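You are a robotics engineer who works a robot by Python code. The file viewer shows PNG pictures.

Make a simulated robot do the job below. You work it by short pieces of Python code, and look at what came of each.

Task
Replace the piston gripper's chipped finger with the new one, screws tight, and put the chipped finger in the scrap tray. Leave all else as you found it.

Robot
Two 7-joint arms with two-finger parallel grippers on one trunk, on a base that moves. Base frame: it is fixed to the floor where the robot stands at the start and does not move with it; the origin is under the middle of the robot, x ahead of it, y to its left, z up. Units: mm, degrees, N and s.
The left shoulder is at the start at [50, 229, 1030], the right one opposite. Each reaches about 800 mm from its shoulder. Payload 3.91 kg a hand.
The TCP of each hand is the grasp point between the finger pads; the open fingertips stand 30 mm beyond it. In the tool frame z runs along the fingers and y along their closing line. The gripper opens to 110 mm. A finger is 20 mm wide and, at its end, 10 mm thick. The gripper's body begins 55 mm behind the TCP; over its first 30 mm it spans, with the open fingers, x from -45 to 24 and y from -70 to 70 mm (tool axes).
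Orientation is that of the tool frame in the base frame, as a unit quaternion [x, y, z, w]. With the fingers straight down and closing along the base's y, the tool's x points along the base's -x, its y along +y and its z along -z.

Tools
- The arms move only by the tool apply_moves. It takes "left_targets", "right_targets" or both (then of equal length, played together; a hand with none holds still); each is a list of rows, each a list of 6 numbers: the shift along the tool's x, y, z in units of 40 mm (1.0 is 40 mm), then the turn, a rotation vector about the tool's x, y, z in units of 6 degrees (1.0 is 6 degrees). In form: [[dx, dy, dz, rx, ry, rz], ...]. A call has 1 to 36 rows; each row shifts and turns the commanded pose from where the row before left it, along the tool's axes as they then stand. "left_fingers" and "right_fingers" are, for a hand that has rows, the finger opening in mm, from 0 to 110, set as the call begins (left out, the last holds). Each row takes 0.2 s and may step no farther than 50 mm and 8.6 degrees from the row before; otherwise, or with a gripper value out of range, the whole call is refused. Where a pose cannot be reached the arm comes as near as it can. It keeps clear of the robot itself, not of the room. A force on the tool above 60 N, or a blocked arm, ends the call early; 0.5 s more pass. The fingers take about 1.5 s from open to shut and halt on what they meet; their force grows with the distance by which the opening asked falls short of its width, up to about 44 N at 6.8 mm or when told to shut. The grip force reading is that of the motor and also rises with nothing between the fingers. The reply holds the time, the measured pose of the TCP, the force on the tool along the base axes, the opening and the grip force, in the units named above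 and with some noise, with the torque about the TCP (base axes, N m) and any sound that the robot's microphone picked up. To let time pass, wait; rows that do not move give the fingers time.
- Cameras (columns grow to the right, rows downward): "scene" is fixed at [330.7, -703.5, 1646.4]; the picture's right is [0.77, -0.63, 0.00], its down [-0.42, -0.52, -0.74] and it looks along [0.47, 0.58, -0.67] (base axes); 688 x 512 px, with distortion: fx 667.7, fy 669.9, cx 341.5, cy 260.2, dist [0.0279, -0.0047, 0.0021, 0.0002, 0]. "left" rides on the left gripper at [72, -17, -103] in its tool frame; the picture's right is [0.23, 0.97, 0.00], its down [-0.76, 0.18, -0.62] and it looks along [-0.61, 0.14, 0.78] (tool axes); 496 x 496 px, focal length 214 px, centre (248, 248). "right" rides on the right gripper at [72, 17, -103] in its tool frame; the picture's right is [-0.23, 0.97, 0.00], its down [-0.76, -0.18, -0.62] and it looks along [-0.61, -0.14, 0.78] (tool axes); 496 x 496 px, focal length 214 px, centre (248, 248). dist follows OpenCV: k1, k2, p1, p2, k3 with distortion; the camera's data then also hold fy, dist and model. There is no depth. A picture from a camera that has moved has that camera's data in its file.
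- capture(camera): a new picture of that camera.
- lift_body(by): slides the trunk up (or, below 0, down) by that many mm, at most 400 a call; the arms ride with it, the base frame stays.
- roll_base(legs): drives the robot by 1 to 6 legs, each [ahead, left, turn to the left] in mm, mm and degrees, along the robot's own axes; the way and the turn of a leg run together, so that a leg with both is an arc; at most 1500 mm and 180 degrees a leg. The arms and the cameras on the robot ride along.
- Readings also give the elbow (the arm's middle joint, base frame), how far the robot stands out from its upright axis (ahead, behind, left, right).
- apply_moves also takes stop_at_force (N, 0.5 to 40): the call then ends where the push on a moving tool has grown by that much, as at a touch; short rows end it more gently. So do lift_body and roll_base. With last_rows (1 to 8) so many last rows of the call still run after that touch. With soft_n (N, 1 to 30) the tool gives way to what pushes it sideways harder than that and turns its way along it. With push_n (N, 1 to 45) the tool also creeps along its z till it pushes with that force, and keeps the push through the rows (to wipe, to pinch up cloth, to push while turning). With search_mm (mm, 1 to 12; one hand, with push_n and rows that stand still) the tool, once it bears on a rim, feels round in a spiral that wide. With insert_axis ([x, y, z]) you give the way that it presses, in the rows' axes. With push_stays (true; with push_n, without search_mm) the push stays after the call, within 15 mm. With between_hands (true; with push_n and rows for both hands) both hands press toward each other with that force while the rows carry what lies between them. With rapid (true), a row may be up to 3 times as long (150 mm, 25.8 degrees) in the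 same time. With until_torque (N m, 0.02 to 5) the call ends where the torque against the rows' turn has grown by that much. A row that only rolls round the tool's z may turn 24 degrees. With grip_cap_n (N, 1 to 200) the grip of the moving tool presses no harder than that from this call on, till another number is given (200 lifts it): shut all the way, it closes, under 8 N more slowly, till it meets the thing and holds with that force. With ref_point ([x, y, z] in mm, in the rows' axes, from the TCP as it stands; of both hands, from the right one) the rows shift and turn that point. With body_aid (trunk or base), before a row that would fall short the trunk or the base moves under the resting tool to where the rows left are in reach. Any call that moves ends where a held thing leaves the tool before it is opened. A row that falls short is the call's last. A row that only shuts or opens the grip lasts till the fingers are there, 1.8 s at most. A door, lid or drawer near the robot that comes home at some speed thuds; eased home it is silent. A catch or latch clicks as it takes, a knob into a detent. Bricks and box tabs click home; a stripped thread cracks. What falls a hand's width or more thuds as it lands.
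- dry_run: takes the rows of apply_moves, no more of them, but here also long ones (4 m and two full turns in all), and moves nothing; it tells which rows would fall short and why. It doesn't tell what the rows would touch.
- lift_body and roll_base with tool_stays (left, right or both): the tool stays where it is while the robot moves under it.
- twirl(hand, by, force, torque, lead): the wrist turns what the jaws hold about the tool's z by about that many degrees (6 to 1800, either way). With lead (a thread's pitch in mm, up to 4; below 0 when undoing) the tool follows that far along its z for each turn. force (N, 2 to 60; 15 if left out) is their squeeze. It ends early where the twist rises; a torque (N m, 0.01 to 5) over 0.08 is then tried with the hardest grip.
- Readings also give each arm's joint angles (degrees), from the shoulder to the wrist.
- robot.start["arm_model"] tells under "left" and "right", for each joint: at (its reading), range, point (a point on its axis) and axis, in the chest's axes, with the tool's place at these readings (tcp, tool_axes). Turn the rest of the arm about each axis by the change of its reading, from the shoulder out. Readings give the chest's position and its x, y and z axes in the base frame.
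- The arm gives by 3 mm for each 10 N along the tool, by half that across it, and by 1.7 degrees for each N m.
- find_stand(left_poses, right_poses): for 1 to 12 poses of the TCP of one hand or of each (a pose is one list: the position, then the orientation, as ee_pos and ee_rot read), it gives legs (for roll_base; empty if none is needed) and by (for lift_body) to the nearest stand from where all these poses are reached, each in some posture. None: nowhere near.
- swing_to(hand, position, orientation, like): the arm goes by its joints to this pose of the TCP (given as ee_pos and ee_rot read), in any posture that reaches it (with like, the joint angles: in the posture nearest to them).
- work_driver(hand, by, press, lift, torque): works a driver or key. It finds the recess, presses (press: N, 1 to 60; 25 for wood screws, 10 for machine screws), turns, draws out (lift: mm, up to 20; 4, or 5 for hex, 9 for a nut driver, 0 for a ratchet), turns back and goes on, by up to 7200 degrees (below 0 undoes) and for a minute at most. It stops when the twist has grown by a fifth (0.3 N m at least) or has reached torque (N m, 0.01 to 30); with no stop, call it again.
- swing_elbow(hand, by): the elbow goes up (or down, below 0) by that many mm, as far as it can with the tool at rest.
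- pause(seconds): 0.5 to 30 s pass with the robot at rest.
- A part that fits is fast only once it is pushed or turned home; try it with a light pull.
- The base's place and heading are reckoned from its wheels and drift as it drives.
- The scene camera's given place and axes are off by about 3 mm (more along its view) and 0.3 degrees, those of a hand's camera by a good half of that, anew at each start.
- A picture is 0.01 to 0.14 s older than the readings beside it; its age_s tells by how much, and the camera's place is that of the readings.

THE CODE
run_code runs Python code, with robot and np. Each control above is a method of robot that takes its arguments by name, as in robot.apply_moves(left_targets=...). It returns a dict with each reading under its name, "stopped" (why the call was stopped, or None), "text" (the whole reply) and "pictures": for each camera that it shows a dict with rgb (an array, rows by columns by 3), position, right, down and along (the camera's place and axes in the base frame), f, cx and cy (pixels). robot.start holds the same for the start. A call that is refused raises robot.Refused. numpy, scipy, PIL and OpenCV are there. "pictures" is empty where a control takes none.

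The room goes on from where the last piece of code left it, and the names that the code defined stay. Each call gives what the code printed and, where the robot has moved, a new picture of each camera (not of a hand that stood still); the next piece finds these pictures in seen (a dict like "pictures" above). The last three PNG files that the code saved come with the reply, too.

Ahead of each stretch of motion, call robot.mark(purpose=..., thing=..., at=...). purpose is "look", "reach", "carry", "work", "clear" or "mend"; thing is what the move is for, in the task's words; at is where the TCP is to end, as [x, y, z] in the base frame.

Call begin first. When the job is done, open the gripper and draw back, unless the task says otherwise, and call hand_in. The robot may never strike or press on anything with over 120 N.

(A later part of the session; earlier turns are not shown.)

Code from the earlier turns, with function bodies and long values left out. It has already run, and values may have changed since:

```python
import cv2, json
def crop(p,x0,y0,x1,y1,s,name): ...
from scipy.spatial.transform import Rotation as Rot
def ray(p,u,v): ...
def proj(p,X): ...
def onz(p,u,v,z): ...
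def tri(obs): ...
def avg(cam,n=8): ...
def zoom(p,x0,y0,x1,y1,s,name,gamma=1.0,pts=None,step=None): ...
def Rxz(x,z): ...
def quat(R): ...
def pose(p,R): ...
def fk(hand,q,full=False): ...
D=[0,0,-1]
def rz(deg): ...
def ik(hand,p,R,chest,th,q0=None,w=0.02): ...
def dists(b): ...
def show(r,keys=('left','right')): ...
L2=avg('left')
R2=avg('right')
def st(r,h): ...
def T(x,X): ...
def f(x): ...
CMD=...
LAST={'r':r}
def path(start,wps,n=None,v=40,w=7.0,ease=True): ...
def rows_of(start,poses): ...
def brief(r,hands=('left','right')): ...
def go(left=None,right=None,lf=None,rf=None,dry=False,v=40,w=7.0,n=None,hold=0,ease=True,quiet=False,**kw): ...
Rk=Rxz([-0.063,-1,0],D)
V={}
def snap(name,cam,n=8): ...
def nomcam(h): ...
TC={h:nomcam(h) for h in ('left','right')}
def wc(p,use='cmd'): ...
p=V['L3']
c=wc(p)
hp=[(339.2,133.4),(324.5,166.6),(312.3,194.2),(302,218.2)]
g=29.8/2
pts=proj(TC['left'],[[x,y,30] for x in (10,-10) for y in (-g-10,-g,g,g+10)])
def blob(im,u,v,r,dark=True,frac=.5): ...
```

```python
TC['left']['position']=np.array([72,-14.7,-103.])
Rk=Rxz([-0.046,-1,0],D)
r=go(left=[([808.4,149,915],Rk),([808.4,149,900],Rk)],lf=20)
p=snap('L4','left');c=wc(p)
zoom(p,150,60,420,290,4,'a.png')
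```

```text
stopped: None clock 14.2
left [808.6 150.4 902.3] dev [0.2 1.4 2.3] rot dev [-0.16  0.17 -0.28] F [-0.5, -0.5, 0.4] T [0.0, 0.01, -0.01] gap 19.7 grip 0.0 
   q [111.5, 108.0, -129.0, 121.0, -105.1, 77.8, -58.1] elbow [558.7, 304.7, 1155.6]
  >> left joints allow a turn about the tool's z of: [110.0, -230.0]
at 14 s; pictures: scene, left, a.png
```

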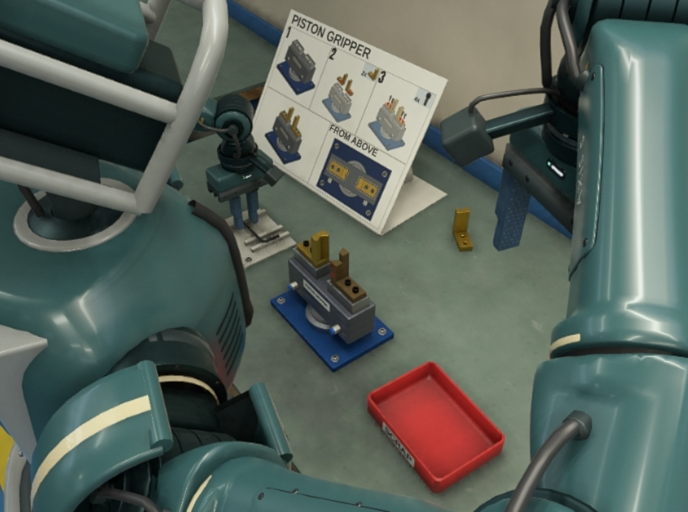

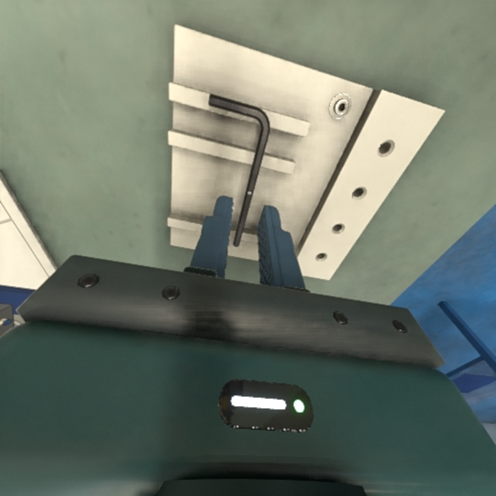

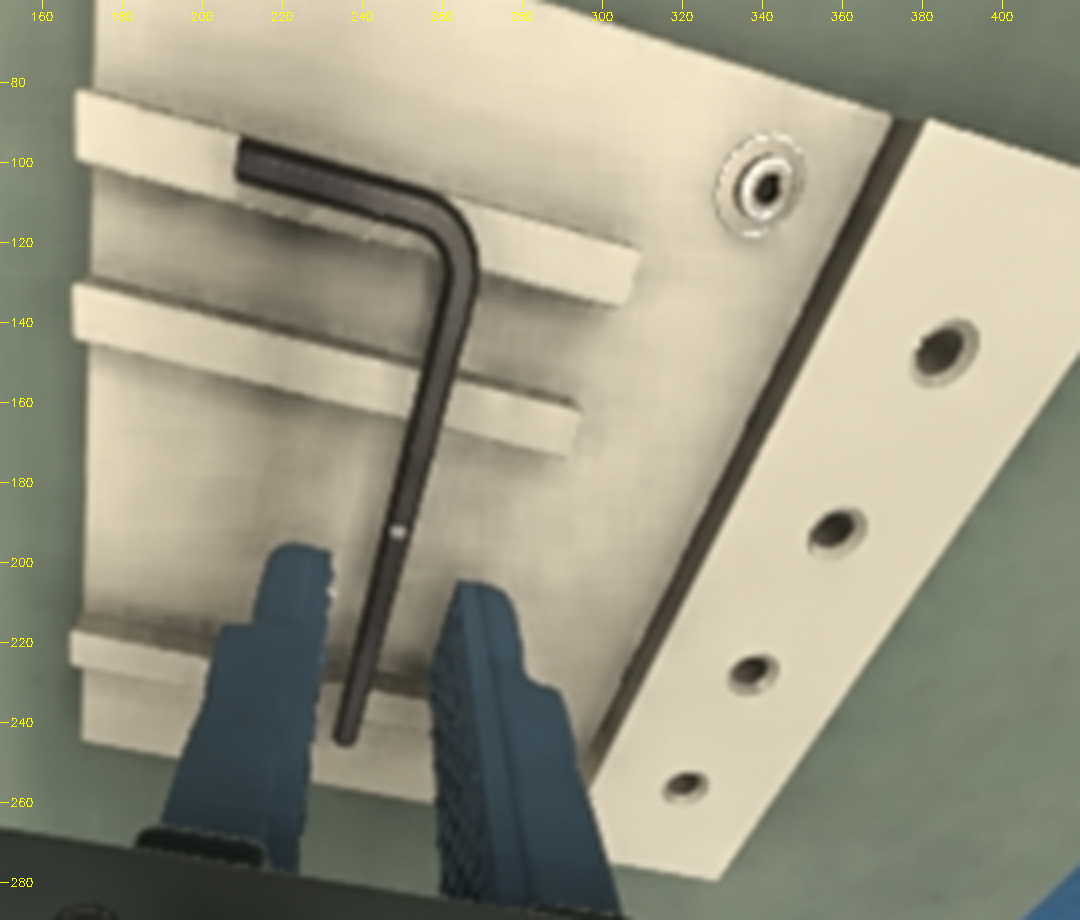

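```python
hp4=[(386,147.6),(358.7,192.5),(337.7,228),(321,256.3)]
for use in ('cmd','meas'):
    c3,c4=wc(V['L3'],use),wc(V['L4'],use)
    for a,b in zip(hp,hp4): print(tri([(c3,*a),(c4,*b)]))
    print('tip',tri([(c3,237.8,209.3),(c4,235.4,245)]),'end',tri([(c3,220,103),(c4,208.8,99.5)]))
    print('plate corner',tri([(c3,188.3,212),(c4,169.8,244.5)]),'rib',tri([(c3,286.5,117.5),(c4,309.7,122.5)]))
# in tool frame, scale from 30 mm spacing
for z in (36,37,38,39,40):
    H=[onz(TC['left'],u,v,z) for u,v in hp4];print(z,H[0],np.linalg.norm(H[0]-H[3])/3)
print([onz(TC['left'],u,v,36) for u,v in [(235.4,245),(249,192.5),(263,135),(208.8,99.5),(245,109.5)]])
```

```text
(array([728.52,  94.7 , 859.01]), [array([ 0.11, -0.3 ]), array([-0.22,  0.42])])
(array([729.8 , 125.69, 857.86]), [array([ 0.11, -0.16]), array([-0.18,  0.21])])
(array([732.43, 155.55, 859.83]), [array([-0.06,  0.05]), array([ 0.08, -0.06])])
(array([733.73, 186.34, 859.55]), [array([-0.03,  0.02]), array([ 0.04, -0.02])])
tip (array([810.02, 186.37, 861.11]), [array([-0.19, -0.  ]), array([0.25, 0.  ])]) end (array([835.93,  87.38, 884.7 ]), [array([ 0.01, -0.07]), array([-0.01,  0.11])])
plate corner (array([868.16, 206.63, 848.42]), [array([-0.16, -0.08]), array([0.21, 0.09])]) rib (array([778.41,  91.16, 851.61]), [array([ 0.09, -0.44]), array([-0.17,  0.64])])
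(array([732.34,  95.36, 867.98]), [array([ 0.01, -0.03]), array([-0.02,  0.04])])
(array([733.86, 124.98, 867.09]), [array([ 0.03, -0.04]), array([-0.05,  0.06])])
(array([736.4 , 153.66, 868.68]), [array([-0.09,  0.08]), array([ 0.13, -0.1 ])])
(array([737.62, 183.37, 868.  ]), [array([-0.02,  0.01]), array([ 0.03, -0.01])])
tip (array([810.84, 183.79, 868.36]), [array([ 0., -0.]), array([-0., -0.])]) end (array([837.3 ,  89.5 , 875.71]), [array([-0.01,  0.11]), array([ 0.01, -0.18])])
plate corner (array([867.67, 204.6 , 853.85]), [array([0.07, 0.03]), array([-0.09, -0.04])]) rib (array([780.79,  91.49, 863.54]), [array([ 0.04, -0.19]), array([-0.08,  0.27])])
36 [58.64 74.1  36.  ] 29.75129933574679
37 [58.55 74.74 37.  ] 29.965337460464397
38 [58.45 75.37 38.  ] 30.179375585181997
39 [58.36 76.01 39.  ] 30.3934137098996
40 [58.26 76.65 40.  ] 30.60745183461721
[array([-35.22,  -0.4 ,  36.  ]), array([11.84, -0.01, 36.  ]), array([48.39, -0.22, 36.  ]), array([ 58.29, -33.07,  36.  ]), array([ 58.28, -13.22,  36.  ])]
at 14 s; pictures: none, as the robot has not moved
```

```python
r=go(left=[([808.5,149,886.5],Rk)],n=2,stop_at_force=6)
if not r['stopped']:
    r=go(left=[(CMD['left'][0],Rk)],lf=0,n=1,grip_cap_n=25)
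p=snap('L5','left')
zoom(p,150,60,420,290,4,'a.png')
```

```text
stopped: None clock 15.1
left [809.1 149.2 888.1] dev [0.6 0.2 1.6] rot dev [-0.16  0.17 -0.28] F [0.9, -0.1, -0.3] T [-0.01, -0.03, -0.02] gap 19.7 grip 0.0 
   q [105.3, 105.6, -127.1, 120.1, -105.1, 72.9, -56.9] elbow [569.7, 300.0, 1171.3]
  >> left joints allow a turn about the tool's z of: [110.0, -230.0]
stopped: None clock 16.1
left [809.1 149.1 888.1] dev [0.6 0.1 1.6] rot dev [-0.16  0.17 -0.28] F [0.1, 0.4, 0.1] T [0.01, -0.02, 0.04] gap 4.5 grip 34.8 
   q [105.3, 105.6, -127.2, 120.1, -105.1, 72.8, -56.8] elbow [568.0, 305.0, 1171.6]
  >> left joints allow a turn about the tool's z of: [110.0, -230.0]
at 16 s; pictures: scene, left, a.png
```

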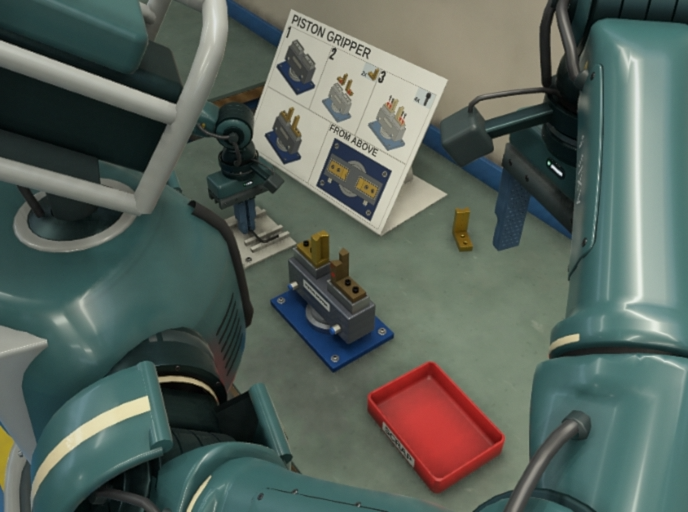

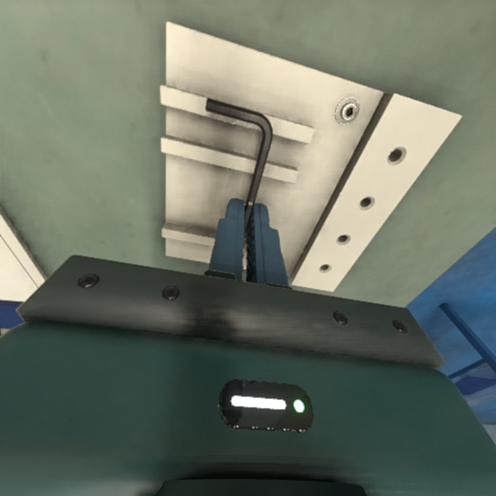

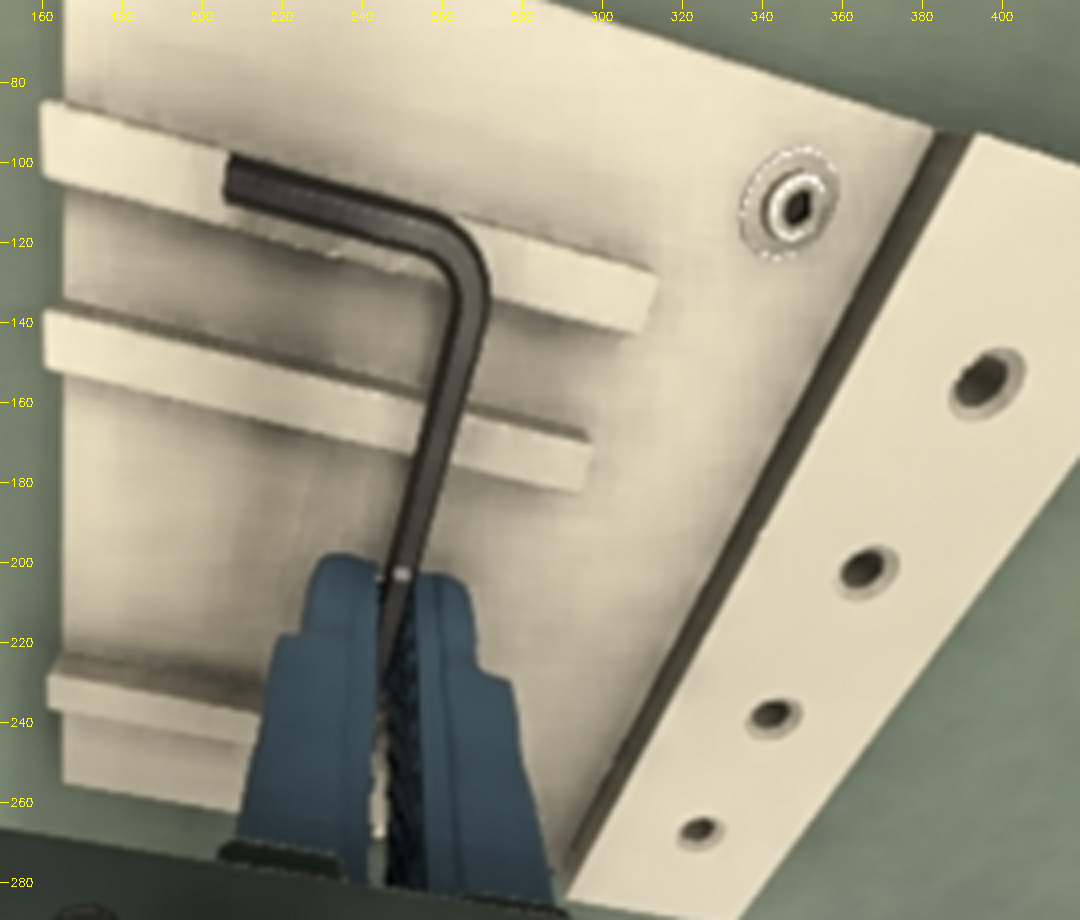

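```python
KEYPICK=[CMD['left'][0].copy(),CMD['left'][1].copy(),st(r,'left')]
print([onz(TC['left'],u,v,22.5) for u,v in [(250,203),(265.5,142),(206,104),(245,114.8)]])
chest=np.array([415.9,-208,1199.9]);TH=-17.9
def hand_over(pL,phi,yaw):
    RL=rz(yaw)@Rot.from_euler('x',-phi,degrees=True).as_matrix()@Rxz([0,-1,0],D)
    RR=Rxz(RL[:,1],-RL[:,0])
    pR=np.array(pL)+RL@[58.3+2,0,22.5]
    return RL,pR,RR
for pL,phi,yaw in [([820,-190,1130],50,-18),([820,-220,1130],60,-18),([850,-230,1130],50,-10)]:
    RL,pR,RR=hand_over(pL,phi,yaw)
    print(pL,phi,yaw,RL[:,2],pR,RR[:,2])
    print('  L',ik('left',pL,RL,chest,TH,q0=r['left_joint angles']))
    print('  R',ik('right',pR,RR,chest,TH,q0=r['right_joint angles']))
    go(left=[([808.5,149,960],Rk),([812,60,1090],rz(yaw/3)@Rot.from_euler('x',-phi/3,degrees=True).as_matrix()@Rk),(pL,RL)],right=[(pR-70*RR[:,2],RR)],dry=True)
```

```text
[array([10.87,  0.83, 22.5 ]), array([47.72,  0.6 , 22.5 ]), array([ 57.5 , -32.41,  22.5 ]), array([ 57.42, -12.87,  22.5 ])]
[820, -190, 1130] 50 -18 [-0.24 -0.73 -0.64] [ 802.7  -243.26 1161.73] [ 0.2   0.61 -0.77]
  L (array([ 90.71,  68.28, -80.42, 120.33, -51.81,  59.82, -44.25]), np.float64(0.007727848973626327), array([ 746.69,  220.81, 1204.83]))
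  R (array([ 98.3 ,  22.35, -79.17, 106.86, -75.81,  61.08, -93.96]), np.float64(0.00013359717495849073), array([ 638.93, -625.48, 1246.11]))
14 rows every row is in reach
[820, -220, 1130] 60 -18 [-0.27 -0.82 -0.5 ] [ 804.66 -267.21 1170.97] [ 0.15  0.48 -0.87]
  L (array([ 73.98,  64.51, -66.21, 119.32, -51.83,  54.52, -46.25]), np.float64(0.005231022093276204), array([ 756.68,  208.39, 1166.22]))
  R (array([105.67,  21.26, -82.89, 102.23, -69.27,  69.29, -97.  ]), np.float64(0.0002932257595236057), array([ 634.87, -618.07, 1282.29]))
15 rows every row is in reach
[850, -230, 1130] 50 -10 [-0.13 -0.75 -0.64] [ 840.28 -285.15 1161.73] [ 0.11  0.63 -0.77]
  L (array([ 84.63,  60.39, -73.45, 116.59, -63.48,  57.15, -30.69]), np.float64(0.0013595939802881808), array([ 775.2 ,  189.9 , 1189.64]))
  R (array([  94.59,   23.51,  -76.39,   95.24,  -67.31,   68.54, -115.92]), np.float64(0.0012880601787732461), array([ 637.18, -631.36, 1228.01]))
15 rows every row is in reach
at 16 s; pictures: scene
```

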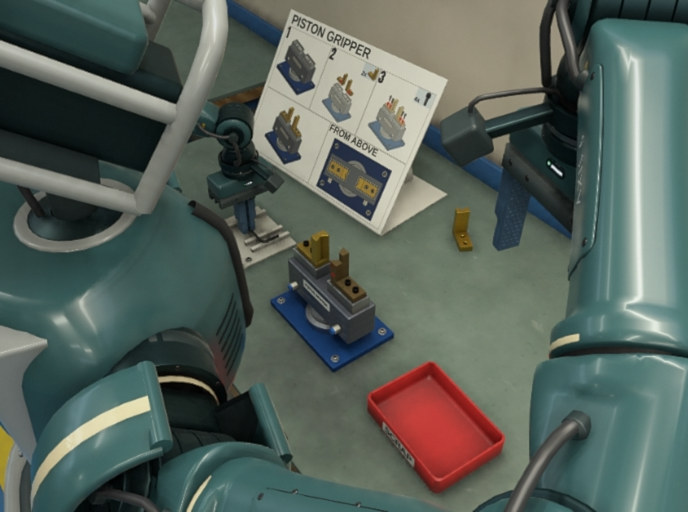

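```python
pL,phi,yaw=np.array([820.,-190,1125]),50,-15
RL,pR,RR=hand_over(pL,phi,yaw)
Lw=[([808.5,149,950],Rk),([812,60,1085],rz(yaw/3)@Rot.from_euler('x',-phi/3,degrees=True).as_matrix()@Rk),(pL,RL)]
go(left=Lw,right=[(pR-60*RR[:,2],RR),(pR,RR)],dry=True)
robot.mark(purpose='carry',thing='hex key',at=pL.tolist())
r=go(left=Lw,right=[(pR-55*RR[:,2],RR)],rf=26,v=35)
snap('L6','left');snap('R6','right')
zoom(V['L6'],100,0,400,280,3,'a.png',gamma=.8)
zoom(V['R6'],120,40,380,290,4,'b.png',gamma=.8)
```

```text
14 rows every row is in reach
stopped: None clock 19.7
left [ 818.3 -190.2 1124.6] dev [-1.7 -0.2 -0.4] rot dev [ 0.01  0.23 -0.08] F [-0.7, 0.0, -0.1] T [0.01, 0.01, -0.03] gap 4.6 grip 27.1 
   q [110.9, 68.8, -104.3, 121.9, -46.7, 51.6, -46.8] elbow [738.5, 226.8, 1239.6]
right [ 796.7 -278.7 1201.6] dev [ 0.34 -0.46  2.74] rot dev [ 0.   -0.09 -0.21] F [0.2, 0.4, -0.3] T [0.01, -0.02, 0.03] gap 26.2 grip 0.1 
   q [118.6, 28.4, -96.4, 105.1, -50.1, 52.8, -111.8] elbow [585.9, -638.9, 1332.3]
  >> left joints allow a turn about the tool's z of: [130.0, -240.0]
  >> right joints allow a turn about the tool's z of: [340.0, -70.0]
at 20 s; pictures: scene, right, left, a.png, b.png
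```

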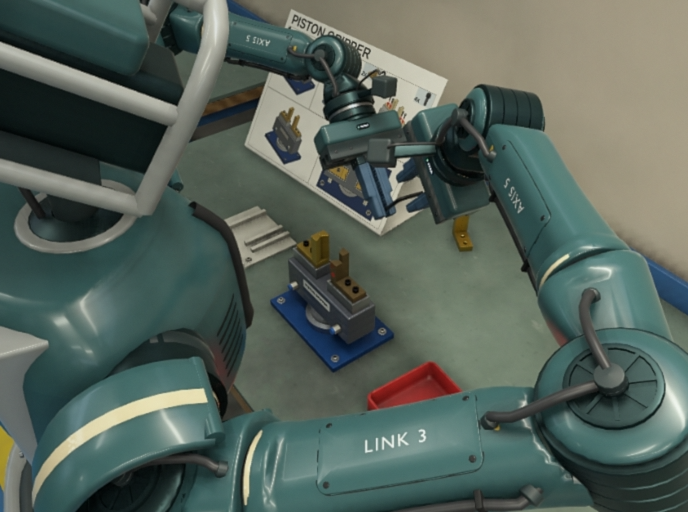

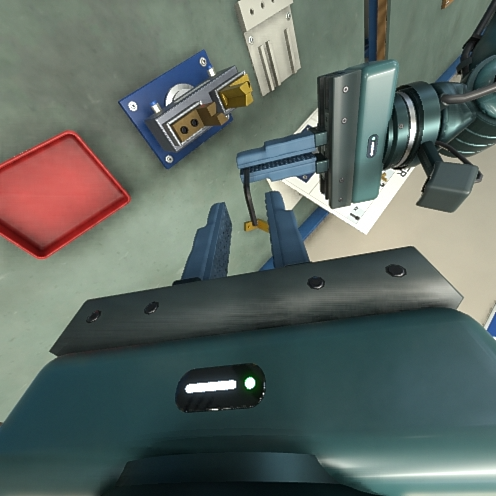

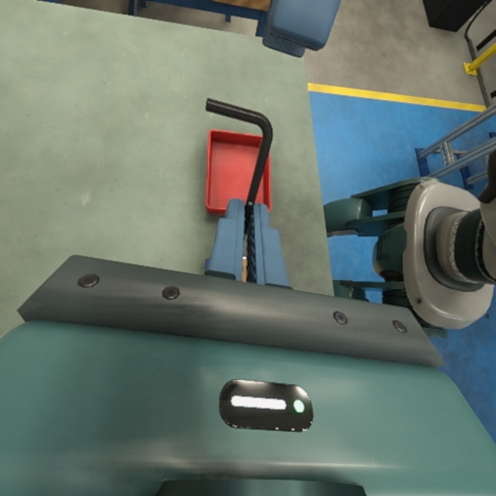

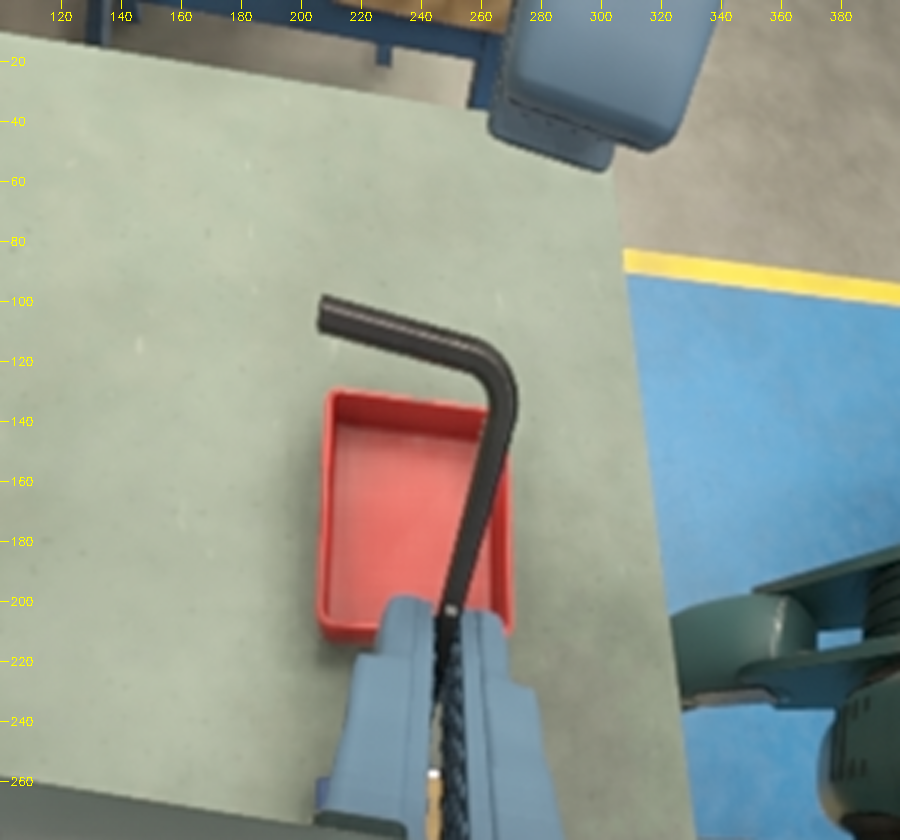

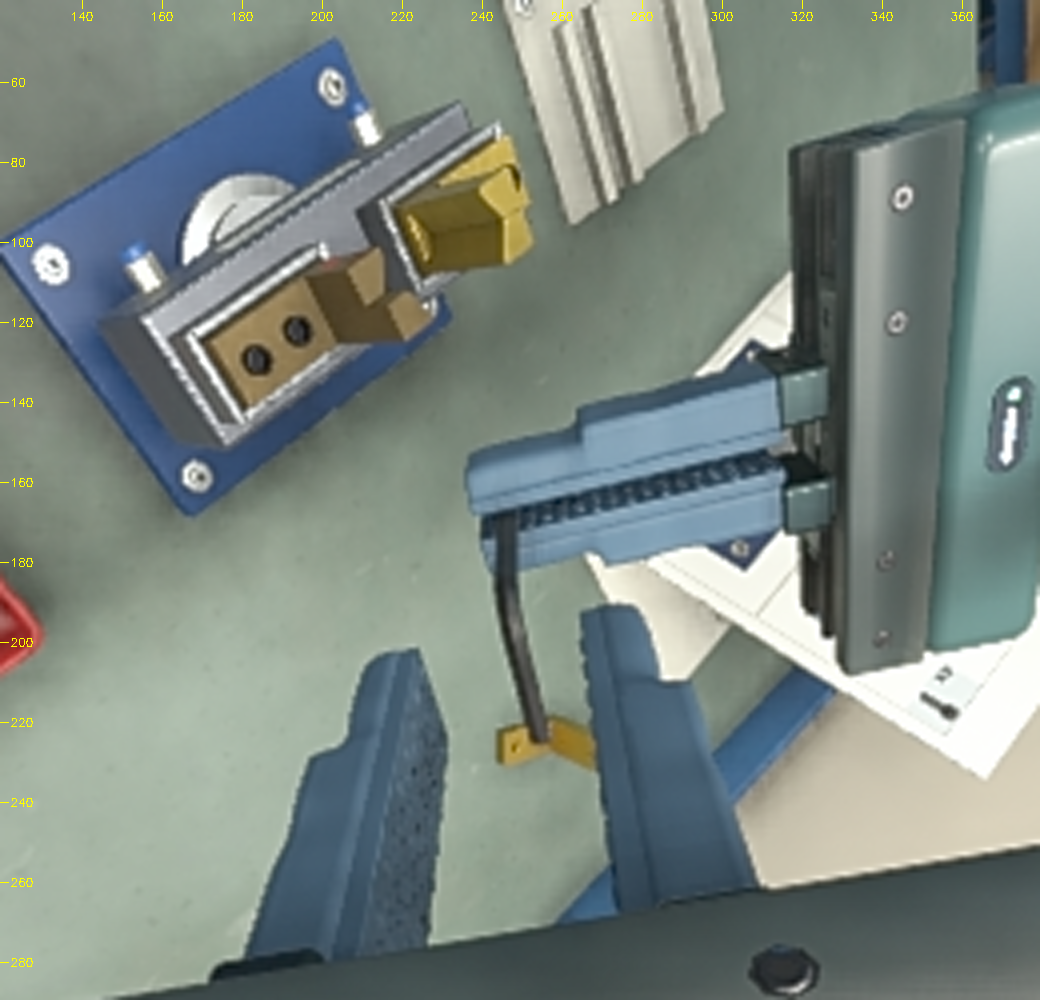

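```python
def rel(pa,pb,use='meas'):
    # points in a's tool frame -> b's tool frame
    ta,Ra=pa[use];tb,Rb=pb[use];return lambda X:(np.atleast_2d(X)@Ra.T+ta-tb)@Rb
keyL=np.array([[-35.5,.5,22.5],[10.9,.7,22.5],[47.7,.6,22.5],[57.45,-12.9,22.5],[57.5,-32.4,22.5]])
fing=np.array([[x,y,30] for x in (10,-10) for y in (-12.3,-2.3,2.3,12.3)]+[[24.5,y,-64.5] for y in (-45,-25,25,45)])
LR=rel(V['L6'],V['R6']);RLf=rel(V['R6'],V['L6'])
print(LR(keyL))
pts=np.r_[proj(TC['right'],LR(keyL)),proj(TC['right'],LR(fing)),proj(TC['right'],[[x,y,30] for x in (10,-10) for y in (-13.1,13.1)])]
zoom(V['R6'],200,75,370,245,6,'a.png',gamma=.8,pts=pts)
pts=proj(TC['left'],RLf([[x,y,z] for x in (10,-10) for y in (-13.1,13.1,23.1) for z in (30,)]))
zoom(V['L6'],190,0,360,150,6,'b.png',gamma=.8,pts=pts)
```

```text
[[  3.23  -2.34 152.99]
 [  3.17  -2.27 106.59]
 [  2.86  -2.22  69.79]
 [-10.7   -2.23  60.12]
 [-30.19  -2.26  60.18]]
at 20 s; pictures: a.png, b.png
```

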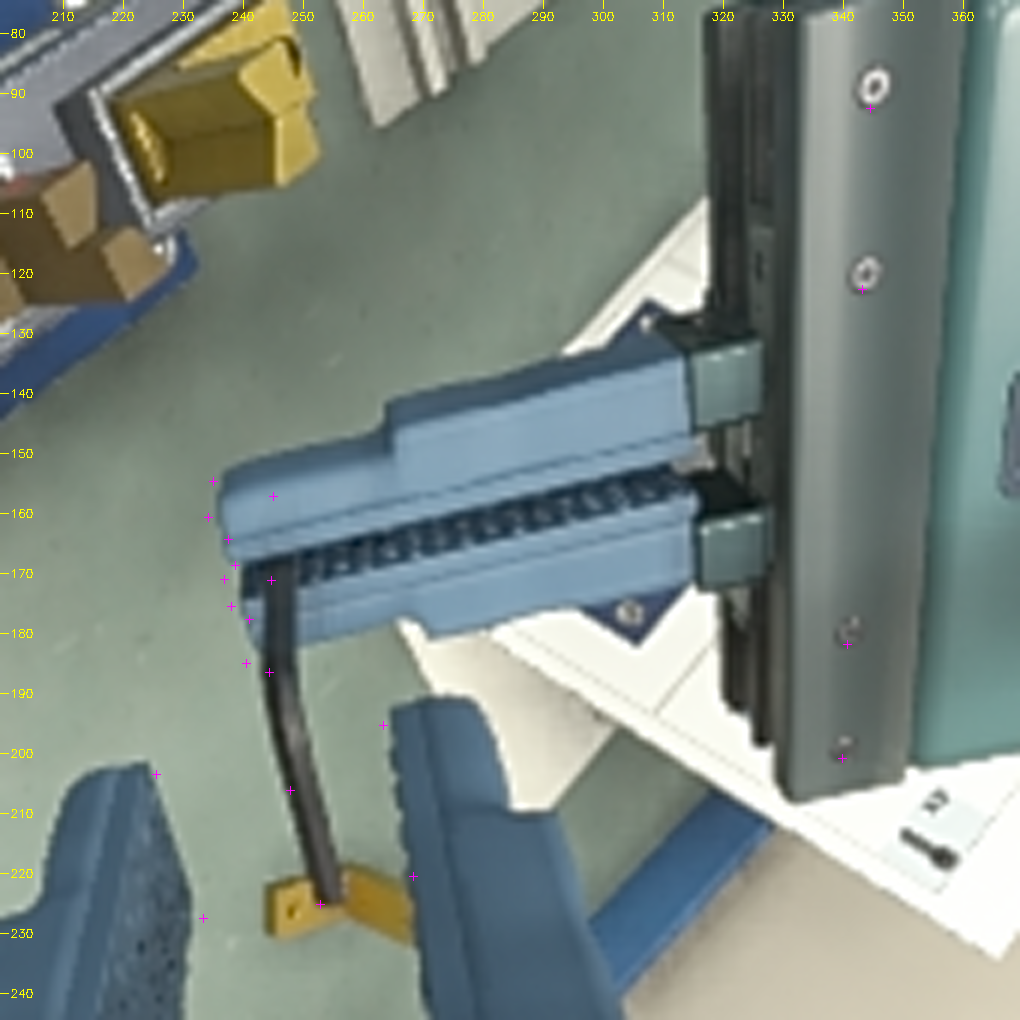

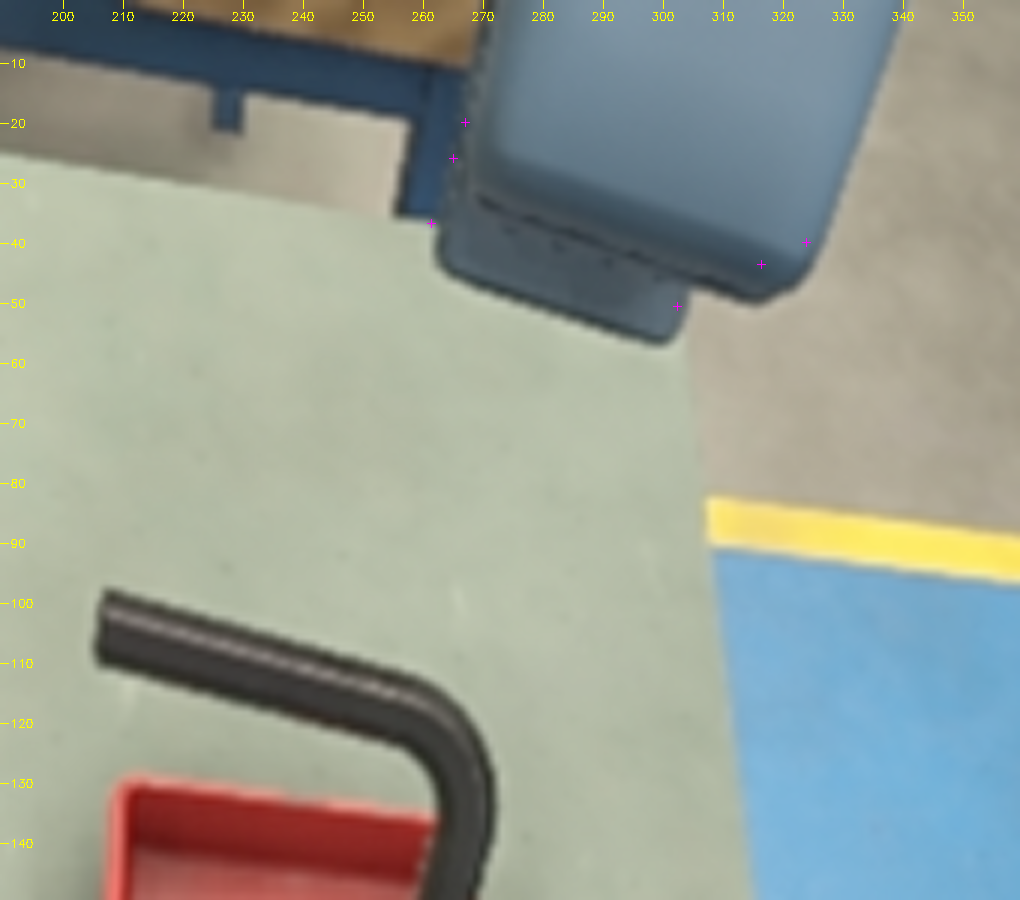

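```python
TC['left']['position']=np.array([72.5,-14.7,-101.8]);TC['right']['position']=np.array([70.8,16.9,-104.5])
robot.mark(purpose='reach',thing='hex key',at=pR.tolist())
p0=CMD['right'][0].copy()
r=go(right=[(p0+RR@[2.7,-1.0,20],RR),(p0+RR@[2.7,-1.0,56],RR)],rf=14,v=20,hold=1)
snap('L7','left');snap('R7','right')
print(st(r,'left'))
LR=rel(V['L7'],V['R7']);print(LR(keyL))
zoom(V['L7'],170,60,370,240,5,'a.png',gamma=.8)
zoom(V['R7'],170,140,340,300,6,'b.png',gamma=.8,pts=proj(TC['right'],[[0,0,z] for z in (0,15,30,45)]))
```

```text
stopped: None clock 21.4
right [ 802.3 -244.5 1155.5] dev [-0.57 -0.99  0.18] rot dev [ 0.   -0.09 -0.21] F [0.7, 0.6, -0.1] T [-0.01, 0.0, 0.0] gap 14.5 grip 0.0 
   q [115.5, 22.6, -99.8, 106.0, -56.0, 45.3, -107.6] elbow [614.6, -617.1, 1323.6]
  >> right joints allow a turn about the tool's z of: [350.0, -70.0]
(array([ 818.5, -190.3, 1124.4]), array([[-0.16, -0.97, -0.2 ],
       [-0.62,  0.26, -0.74],
       [ 0.77,  0.  , -0.64]]))
[[ -0.63   0.75  95.65]
 [ -0.69   0.82  49.25]
 [ -1.     0.87  12.45]
 [-14.55   0.86   2.78]
 [-34.05   0.82   2.84]]
at 21 s; pictures: scene, right, a.png, b.png
```

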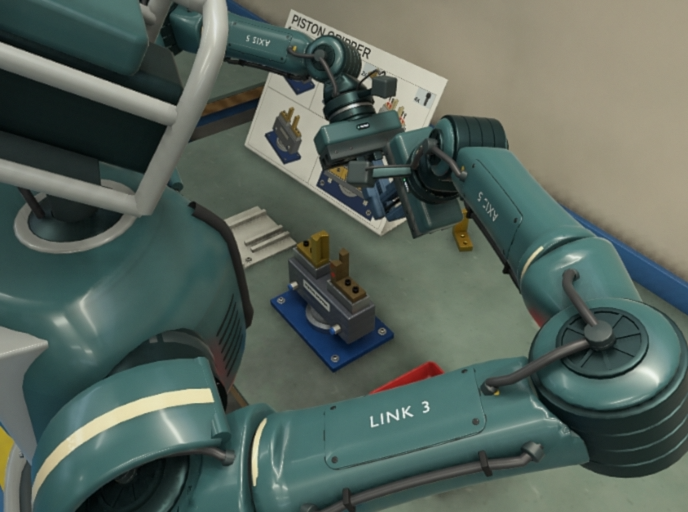

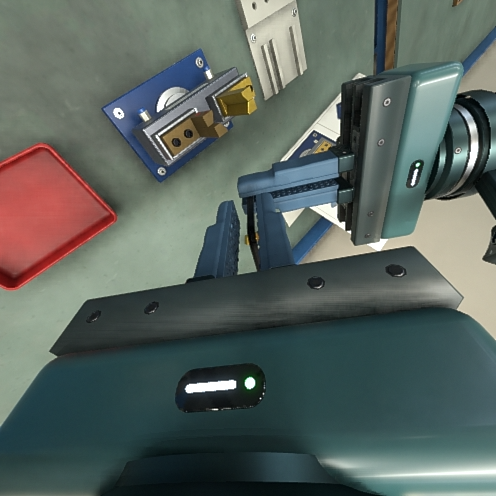

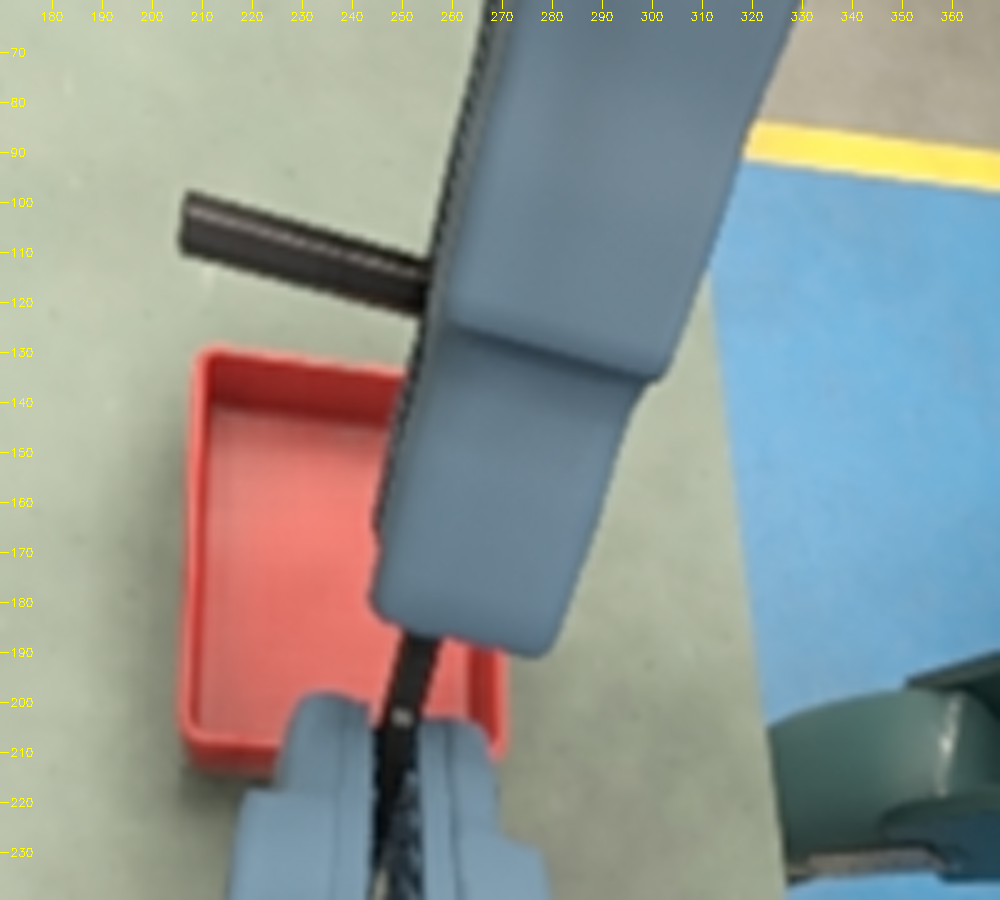

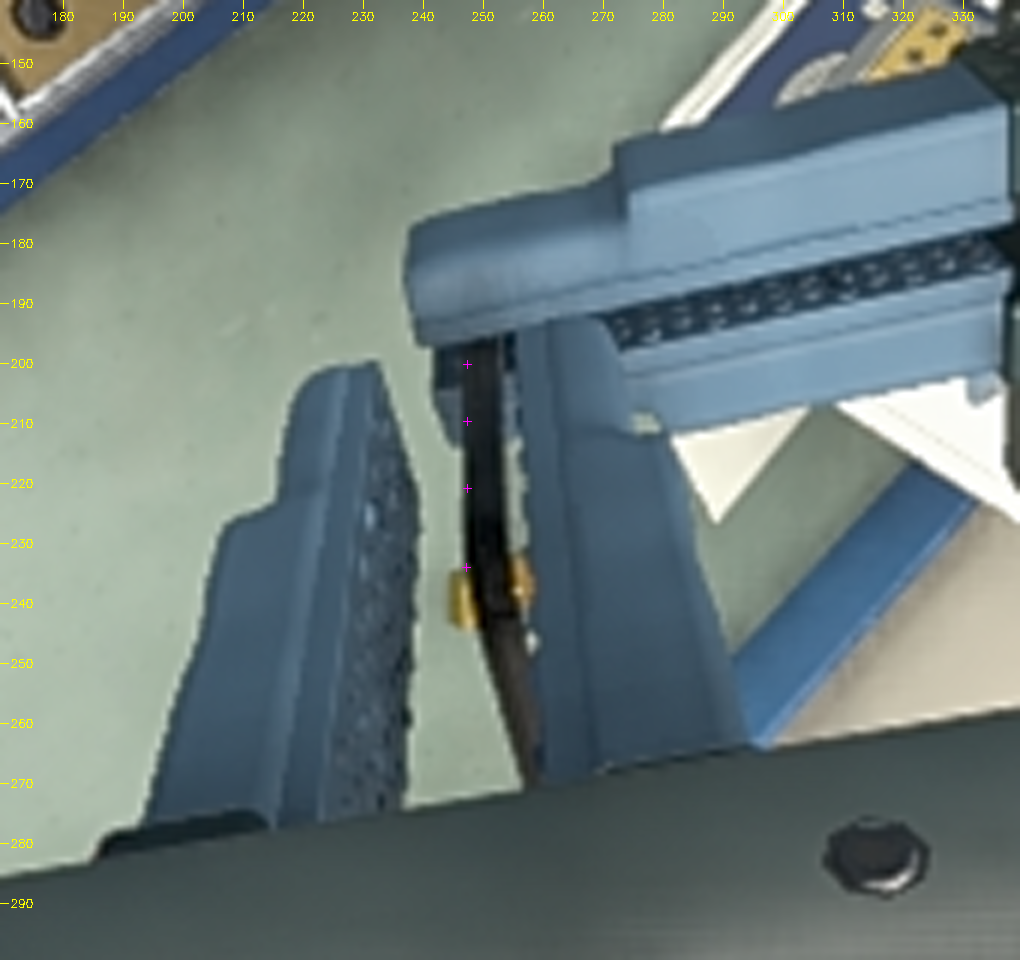

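```python
c=TC['left']
for z in (8,12,16):
    a=onz(c,243.8,178,z);b=onz(c,281.5,185,z);print(z,a,b)
print('pad edge',[onz(c,u,v,15.5) for u,v in [(244.5,165),(255,112),(265.5,62)]])
print('outer edge',[onz(c,u,v,8) for u,v in [(283,180),(295,143)]])
print('key',[onz(c,u,v,22.5) for u,v in [(250,203),(254,188),(206,104),(245,114.8)]])
def onx(p,u,v,x):
    o,d=ray(p,u,v);return o+d*(x-o[0])/d[0]
print([onx(TC['right'],u,v,0) for u,v in [(250,200),(250.2,210),(250.4,225)]])
```

```text
8 [32.15 -7.57  8.  ] [33.01 12.77  8.  ]
12 [30.68 -7.31 12.  ] [31.57 13.77 12.  ]
16 [29.21 -7.05 16.  ] [30.13 14.77 16.  ]
pad edge [array([36.38, -8.24, 15.5 ]), array([61.02, -8.7 , 15.5 ]), array([79.04, -8.8 , 15.5 ])]
outer edge [array([35.77, 12.66,  8.  ]), array([54.  , 12.37,  8.  ])]
key [array([11.95,  0.68, 22.5 ]), array([22.21,  0.73, 22.5 ]), array([ 58.14, -32.24,  22.5 ]), array([ 58.06, -12.89,  22.5 ])]
[array([ 0.  ,  2.  , 44.39]), array([ 0.  ,  2.02, 28.79]), array([0.  , 1.99, 9.38])]
at 21 s; pictures: none, as the robot has not moved
```

```python
r=go(right=[(CMD['right'][0]+RR@[-1.1,1.9,0],RR)],n=1,hold=1)
r=go(right=[(CMD['right'][0],RR)],n=1,rf=0,grip_cap_n=200)
brief(r)
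HO=dict(L=[CMD['left'][0].copy(),RL],R=[CMD['right'][0].copy(),RR],mL=st(r,'left'),mR=st(r,'right'))
snap('L8','left');snap('R8','right')
zoom(V['L8'],170,60,370,240,5,'a.png',gamma=.8)
zoom(V['R8'],170,140,340,300,6,'b.png',gamma=.8,pts=proj(TC['right'],[[0,0,z] for z in (0,15,30,45)]))
```

```text
stopped: None clock 21.9
right [ 802.3 -243.7 1156.8] dev [-2.01 -1.31  0.26] rot dev [ 0.   -0.09 -0.21] F [0.4, -0.3, 0.7] T [0.02, 0.02, 0.02] gap 14.5 grip 0.0 
   q [115.5, 22.5, -99.7, 105.8, -55.9, 45.5, -107.7] elbow [614.6, -617.1, 1323.6]
  >> right joints allow a turn about the tool's z of: [350.0, -70.0]
stopped: None clock 22.7
right [ 802.9 -242.9 1157.3] dev [-1.41 -0.51  0.76] rot dev [ 0.   -0.09 -0.21] F [0.2, -0.9, 0.2] T [-0.04, 0.02, 0.01] gap 4.4 grip 44.4 
   q [115.5, 22.4, -99.6, 105.7, -55.9, 45.5, -107.7] elbow [615.7, -616.4, 1323.9]
  >> right joints allow a turn about the tool's z of: [350.0, -70.0]
stopped: None clock 22.7
left [ 818.5 -190.3 1124.4] dev [-1.5 -0.3 -0.6] rot dev [ 0.01  0.23 -0.08] F [-0.1, 0.8, -1.0] T [0.01, 0.0, -0.01] gap 4.6 grip 26.8 
   q [110.9, 68.7, -104.3, 121.9, -46.7, 51.6, -46.8] elbow [739.3, 226.5, 1244.4]
right [ 802.9 -242.9 1157.3] dev [-1.41 -0.51  0.76] rot dev [ 0.   -0.09 -0.21] F [0.2, -0.9, 0.2] T [-0.04, 0.02, 0.01] gap 4.4 grip 44.4 
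   q [115.5, 22.4, -99.6, 105.7, -55.9, 45.5, -107.7] elbow [615.7, -616.4, 1323.9]
  >> right joints allow a turn about the tool's z of: [350.0, -70.0]
at 23 s; pictures: scene, right, a.png, b.png
```

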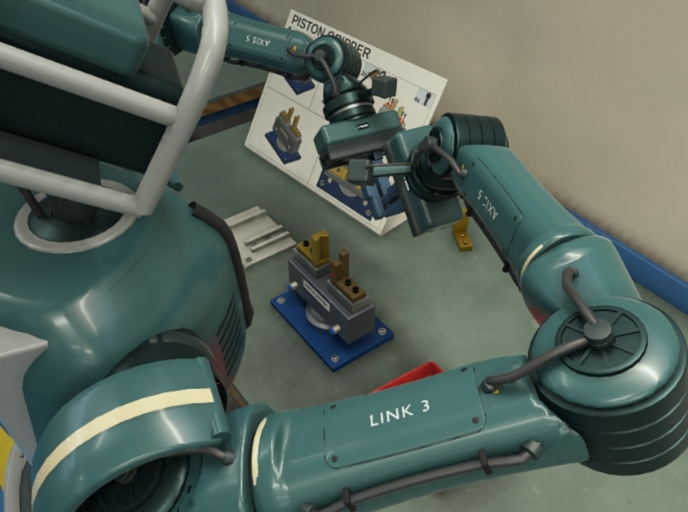

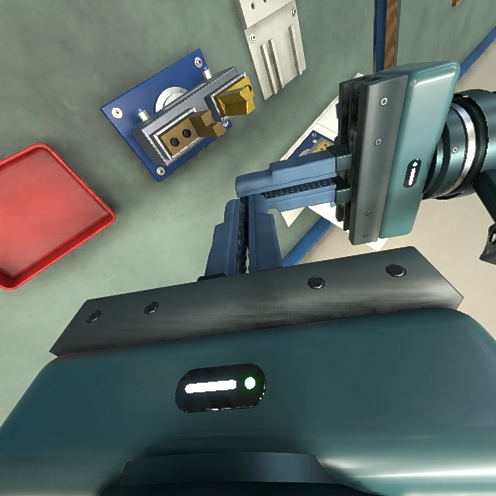

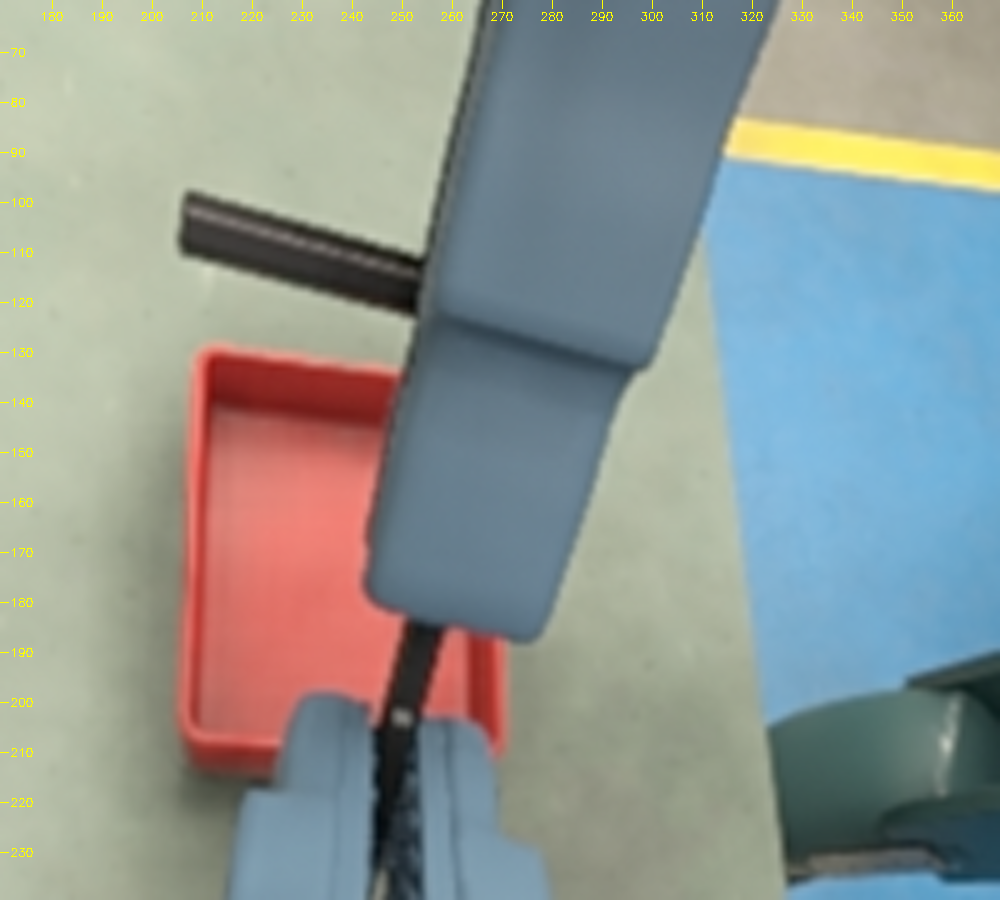

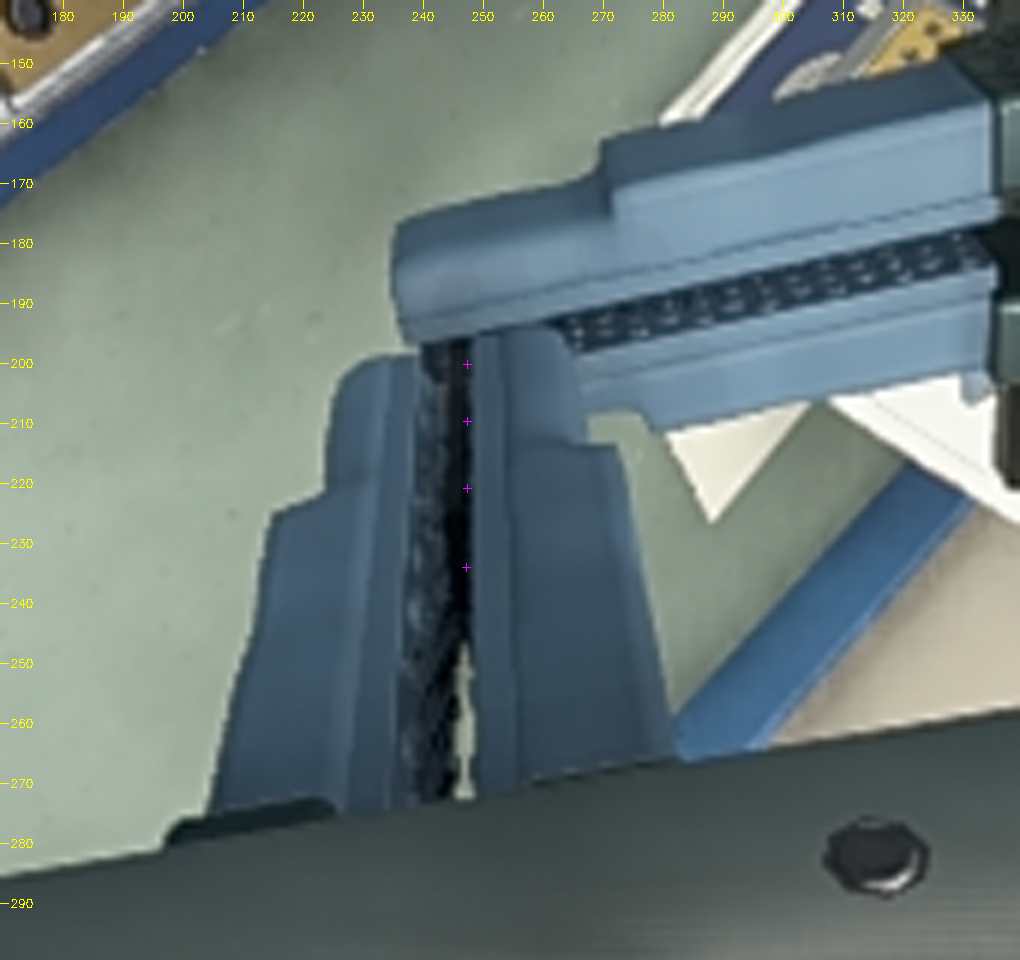

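```python
robot.mark(purpose='clear',thing='hex key',at=(pL-45*RL[:,2]).tolist())
r=go(left=[(pL,RL)],n=1,lf=26)
r=go(left=[(pL-45*RL[:,2],RL)],v=25)
brief(r,('right',))
snap('L9','left');snap('R9','right')
zoom(V['L9'],180,40,340,240,5,'a.png',gamma=.8)
zoom(V['R9'],200,150,300,250,9,'b.png',gamma=.8,pts=proj(TC['right'],[[0,0,z] for z in (30,60,96)]))
```

```text
stopped: None clock 23.5
left [ 818.5 -190.3 1124.4] dev [-1.5 -0.3 -0.6] rot dev [ 0.01  0.23 -0.08] F [-0.8, -0.6, 1.1] T [-0.04, 0.01, 0.0] gap 25.9 grip 0.2 
   q [110.9, 68.7, -104.3, 121.9, -46.7, 51.6, -46.8] elbow [739.3, 226.5, 1244.4]
  >> left joints allow a turn about the tool's z of: [130.0, -240.0]
stopped: None clock 24.7
left [ 828.7 -156.8 1153.5] dev [-0.22 -0.1  -0.43] rot dev [0.08 0.22 0.1 ] F [-0.1, 0.3, -0.1] T [0.03, -0.01, 0.02] gap 25.9 grip 0.0 
   q [113.1, 73.3, -101.1, 119.1, -43.1, 60.2, -49.1] elbow [717.8, 240.3, 1237.2]
  >> left joints allow a turn about the tool's z of: [130.0, -230.0]
stopped: None clock 24.7
right [ 802.9 -242.9 1157.2] dev [-1.41 -0.51  0.66] rot dev [ 0.   -0.09 -0.21] F [-0.1, -0.2, 0.6] T [-0.02, -0.02, 0.0] gap 4.4 grip 43.8 
   q [115.5, 22.4, -99.7, 105.6, -55.9, 45.5, -107.7] elbow [615.7, -616.4, 1323.9]
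  >> left joints allow a turn about the tool's z of: [130.0, -230.0]
at 25 s; pictures: scene, left, a.png, b.png
```

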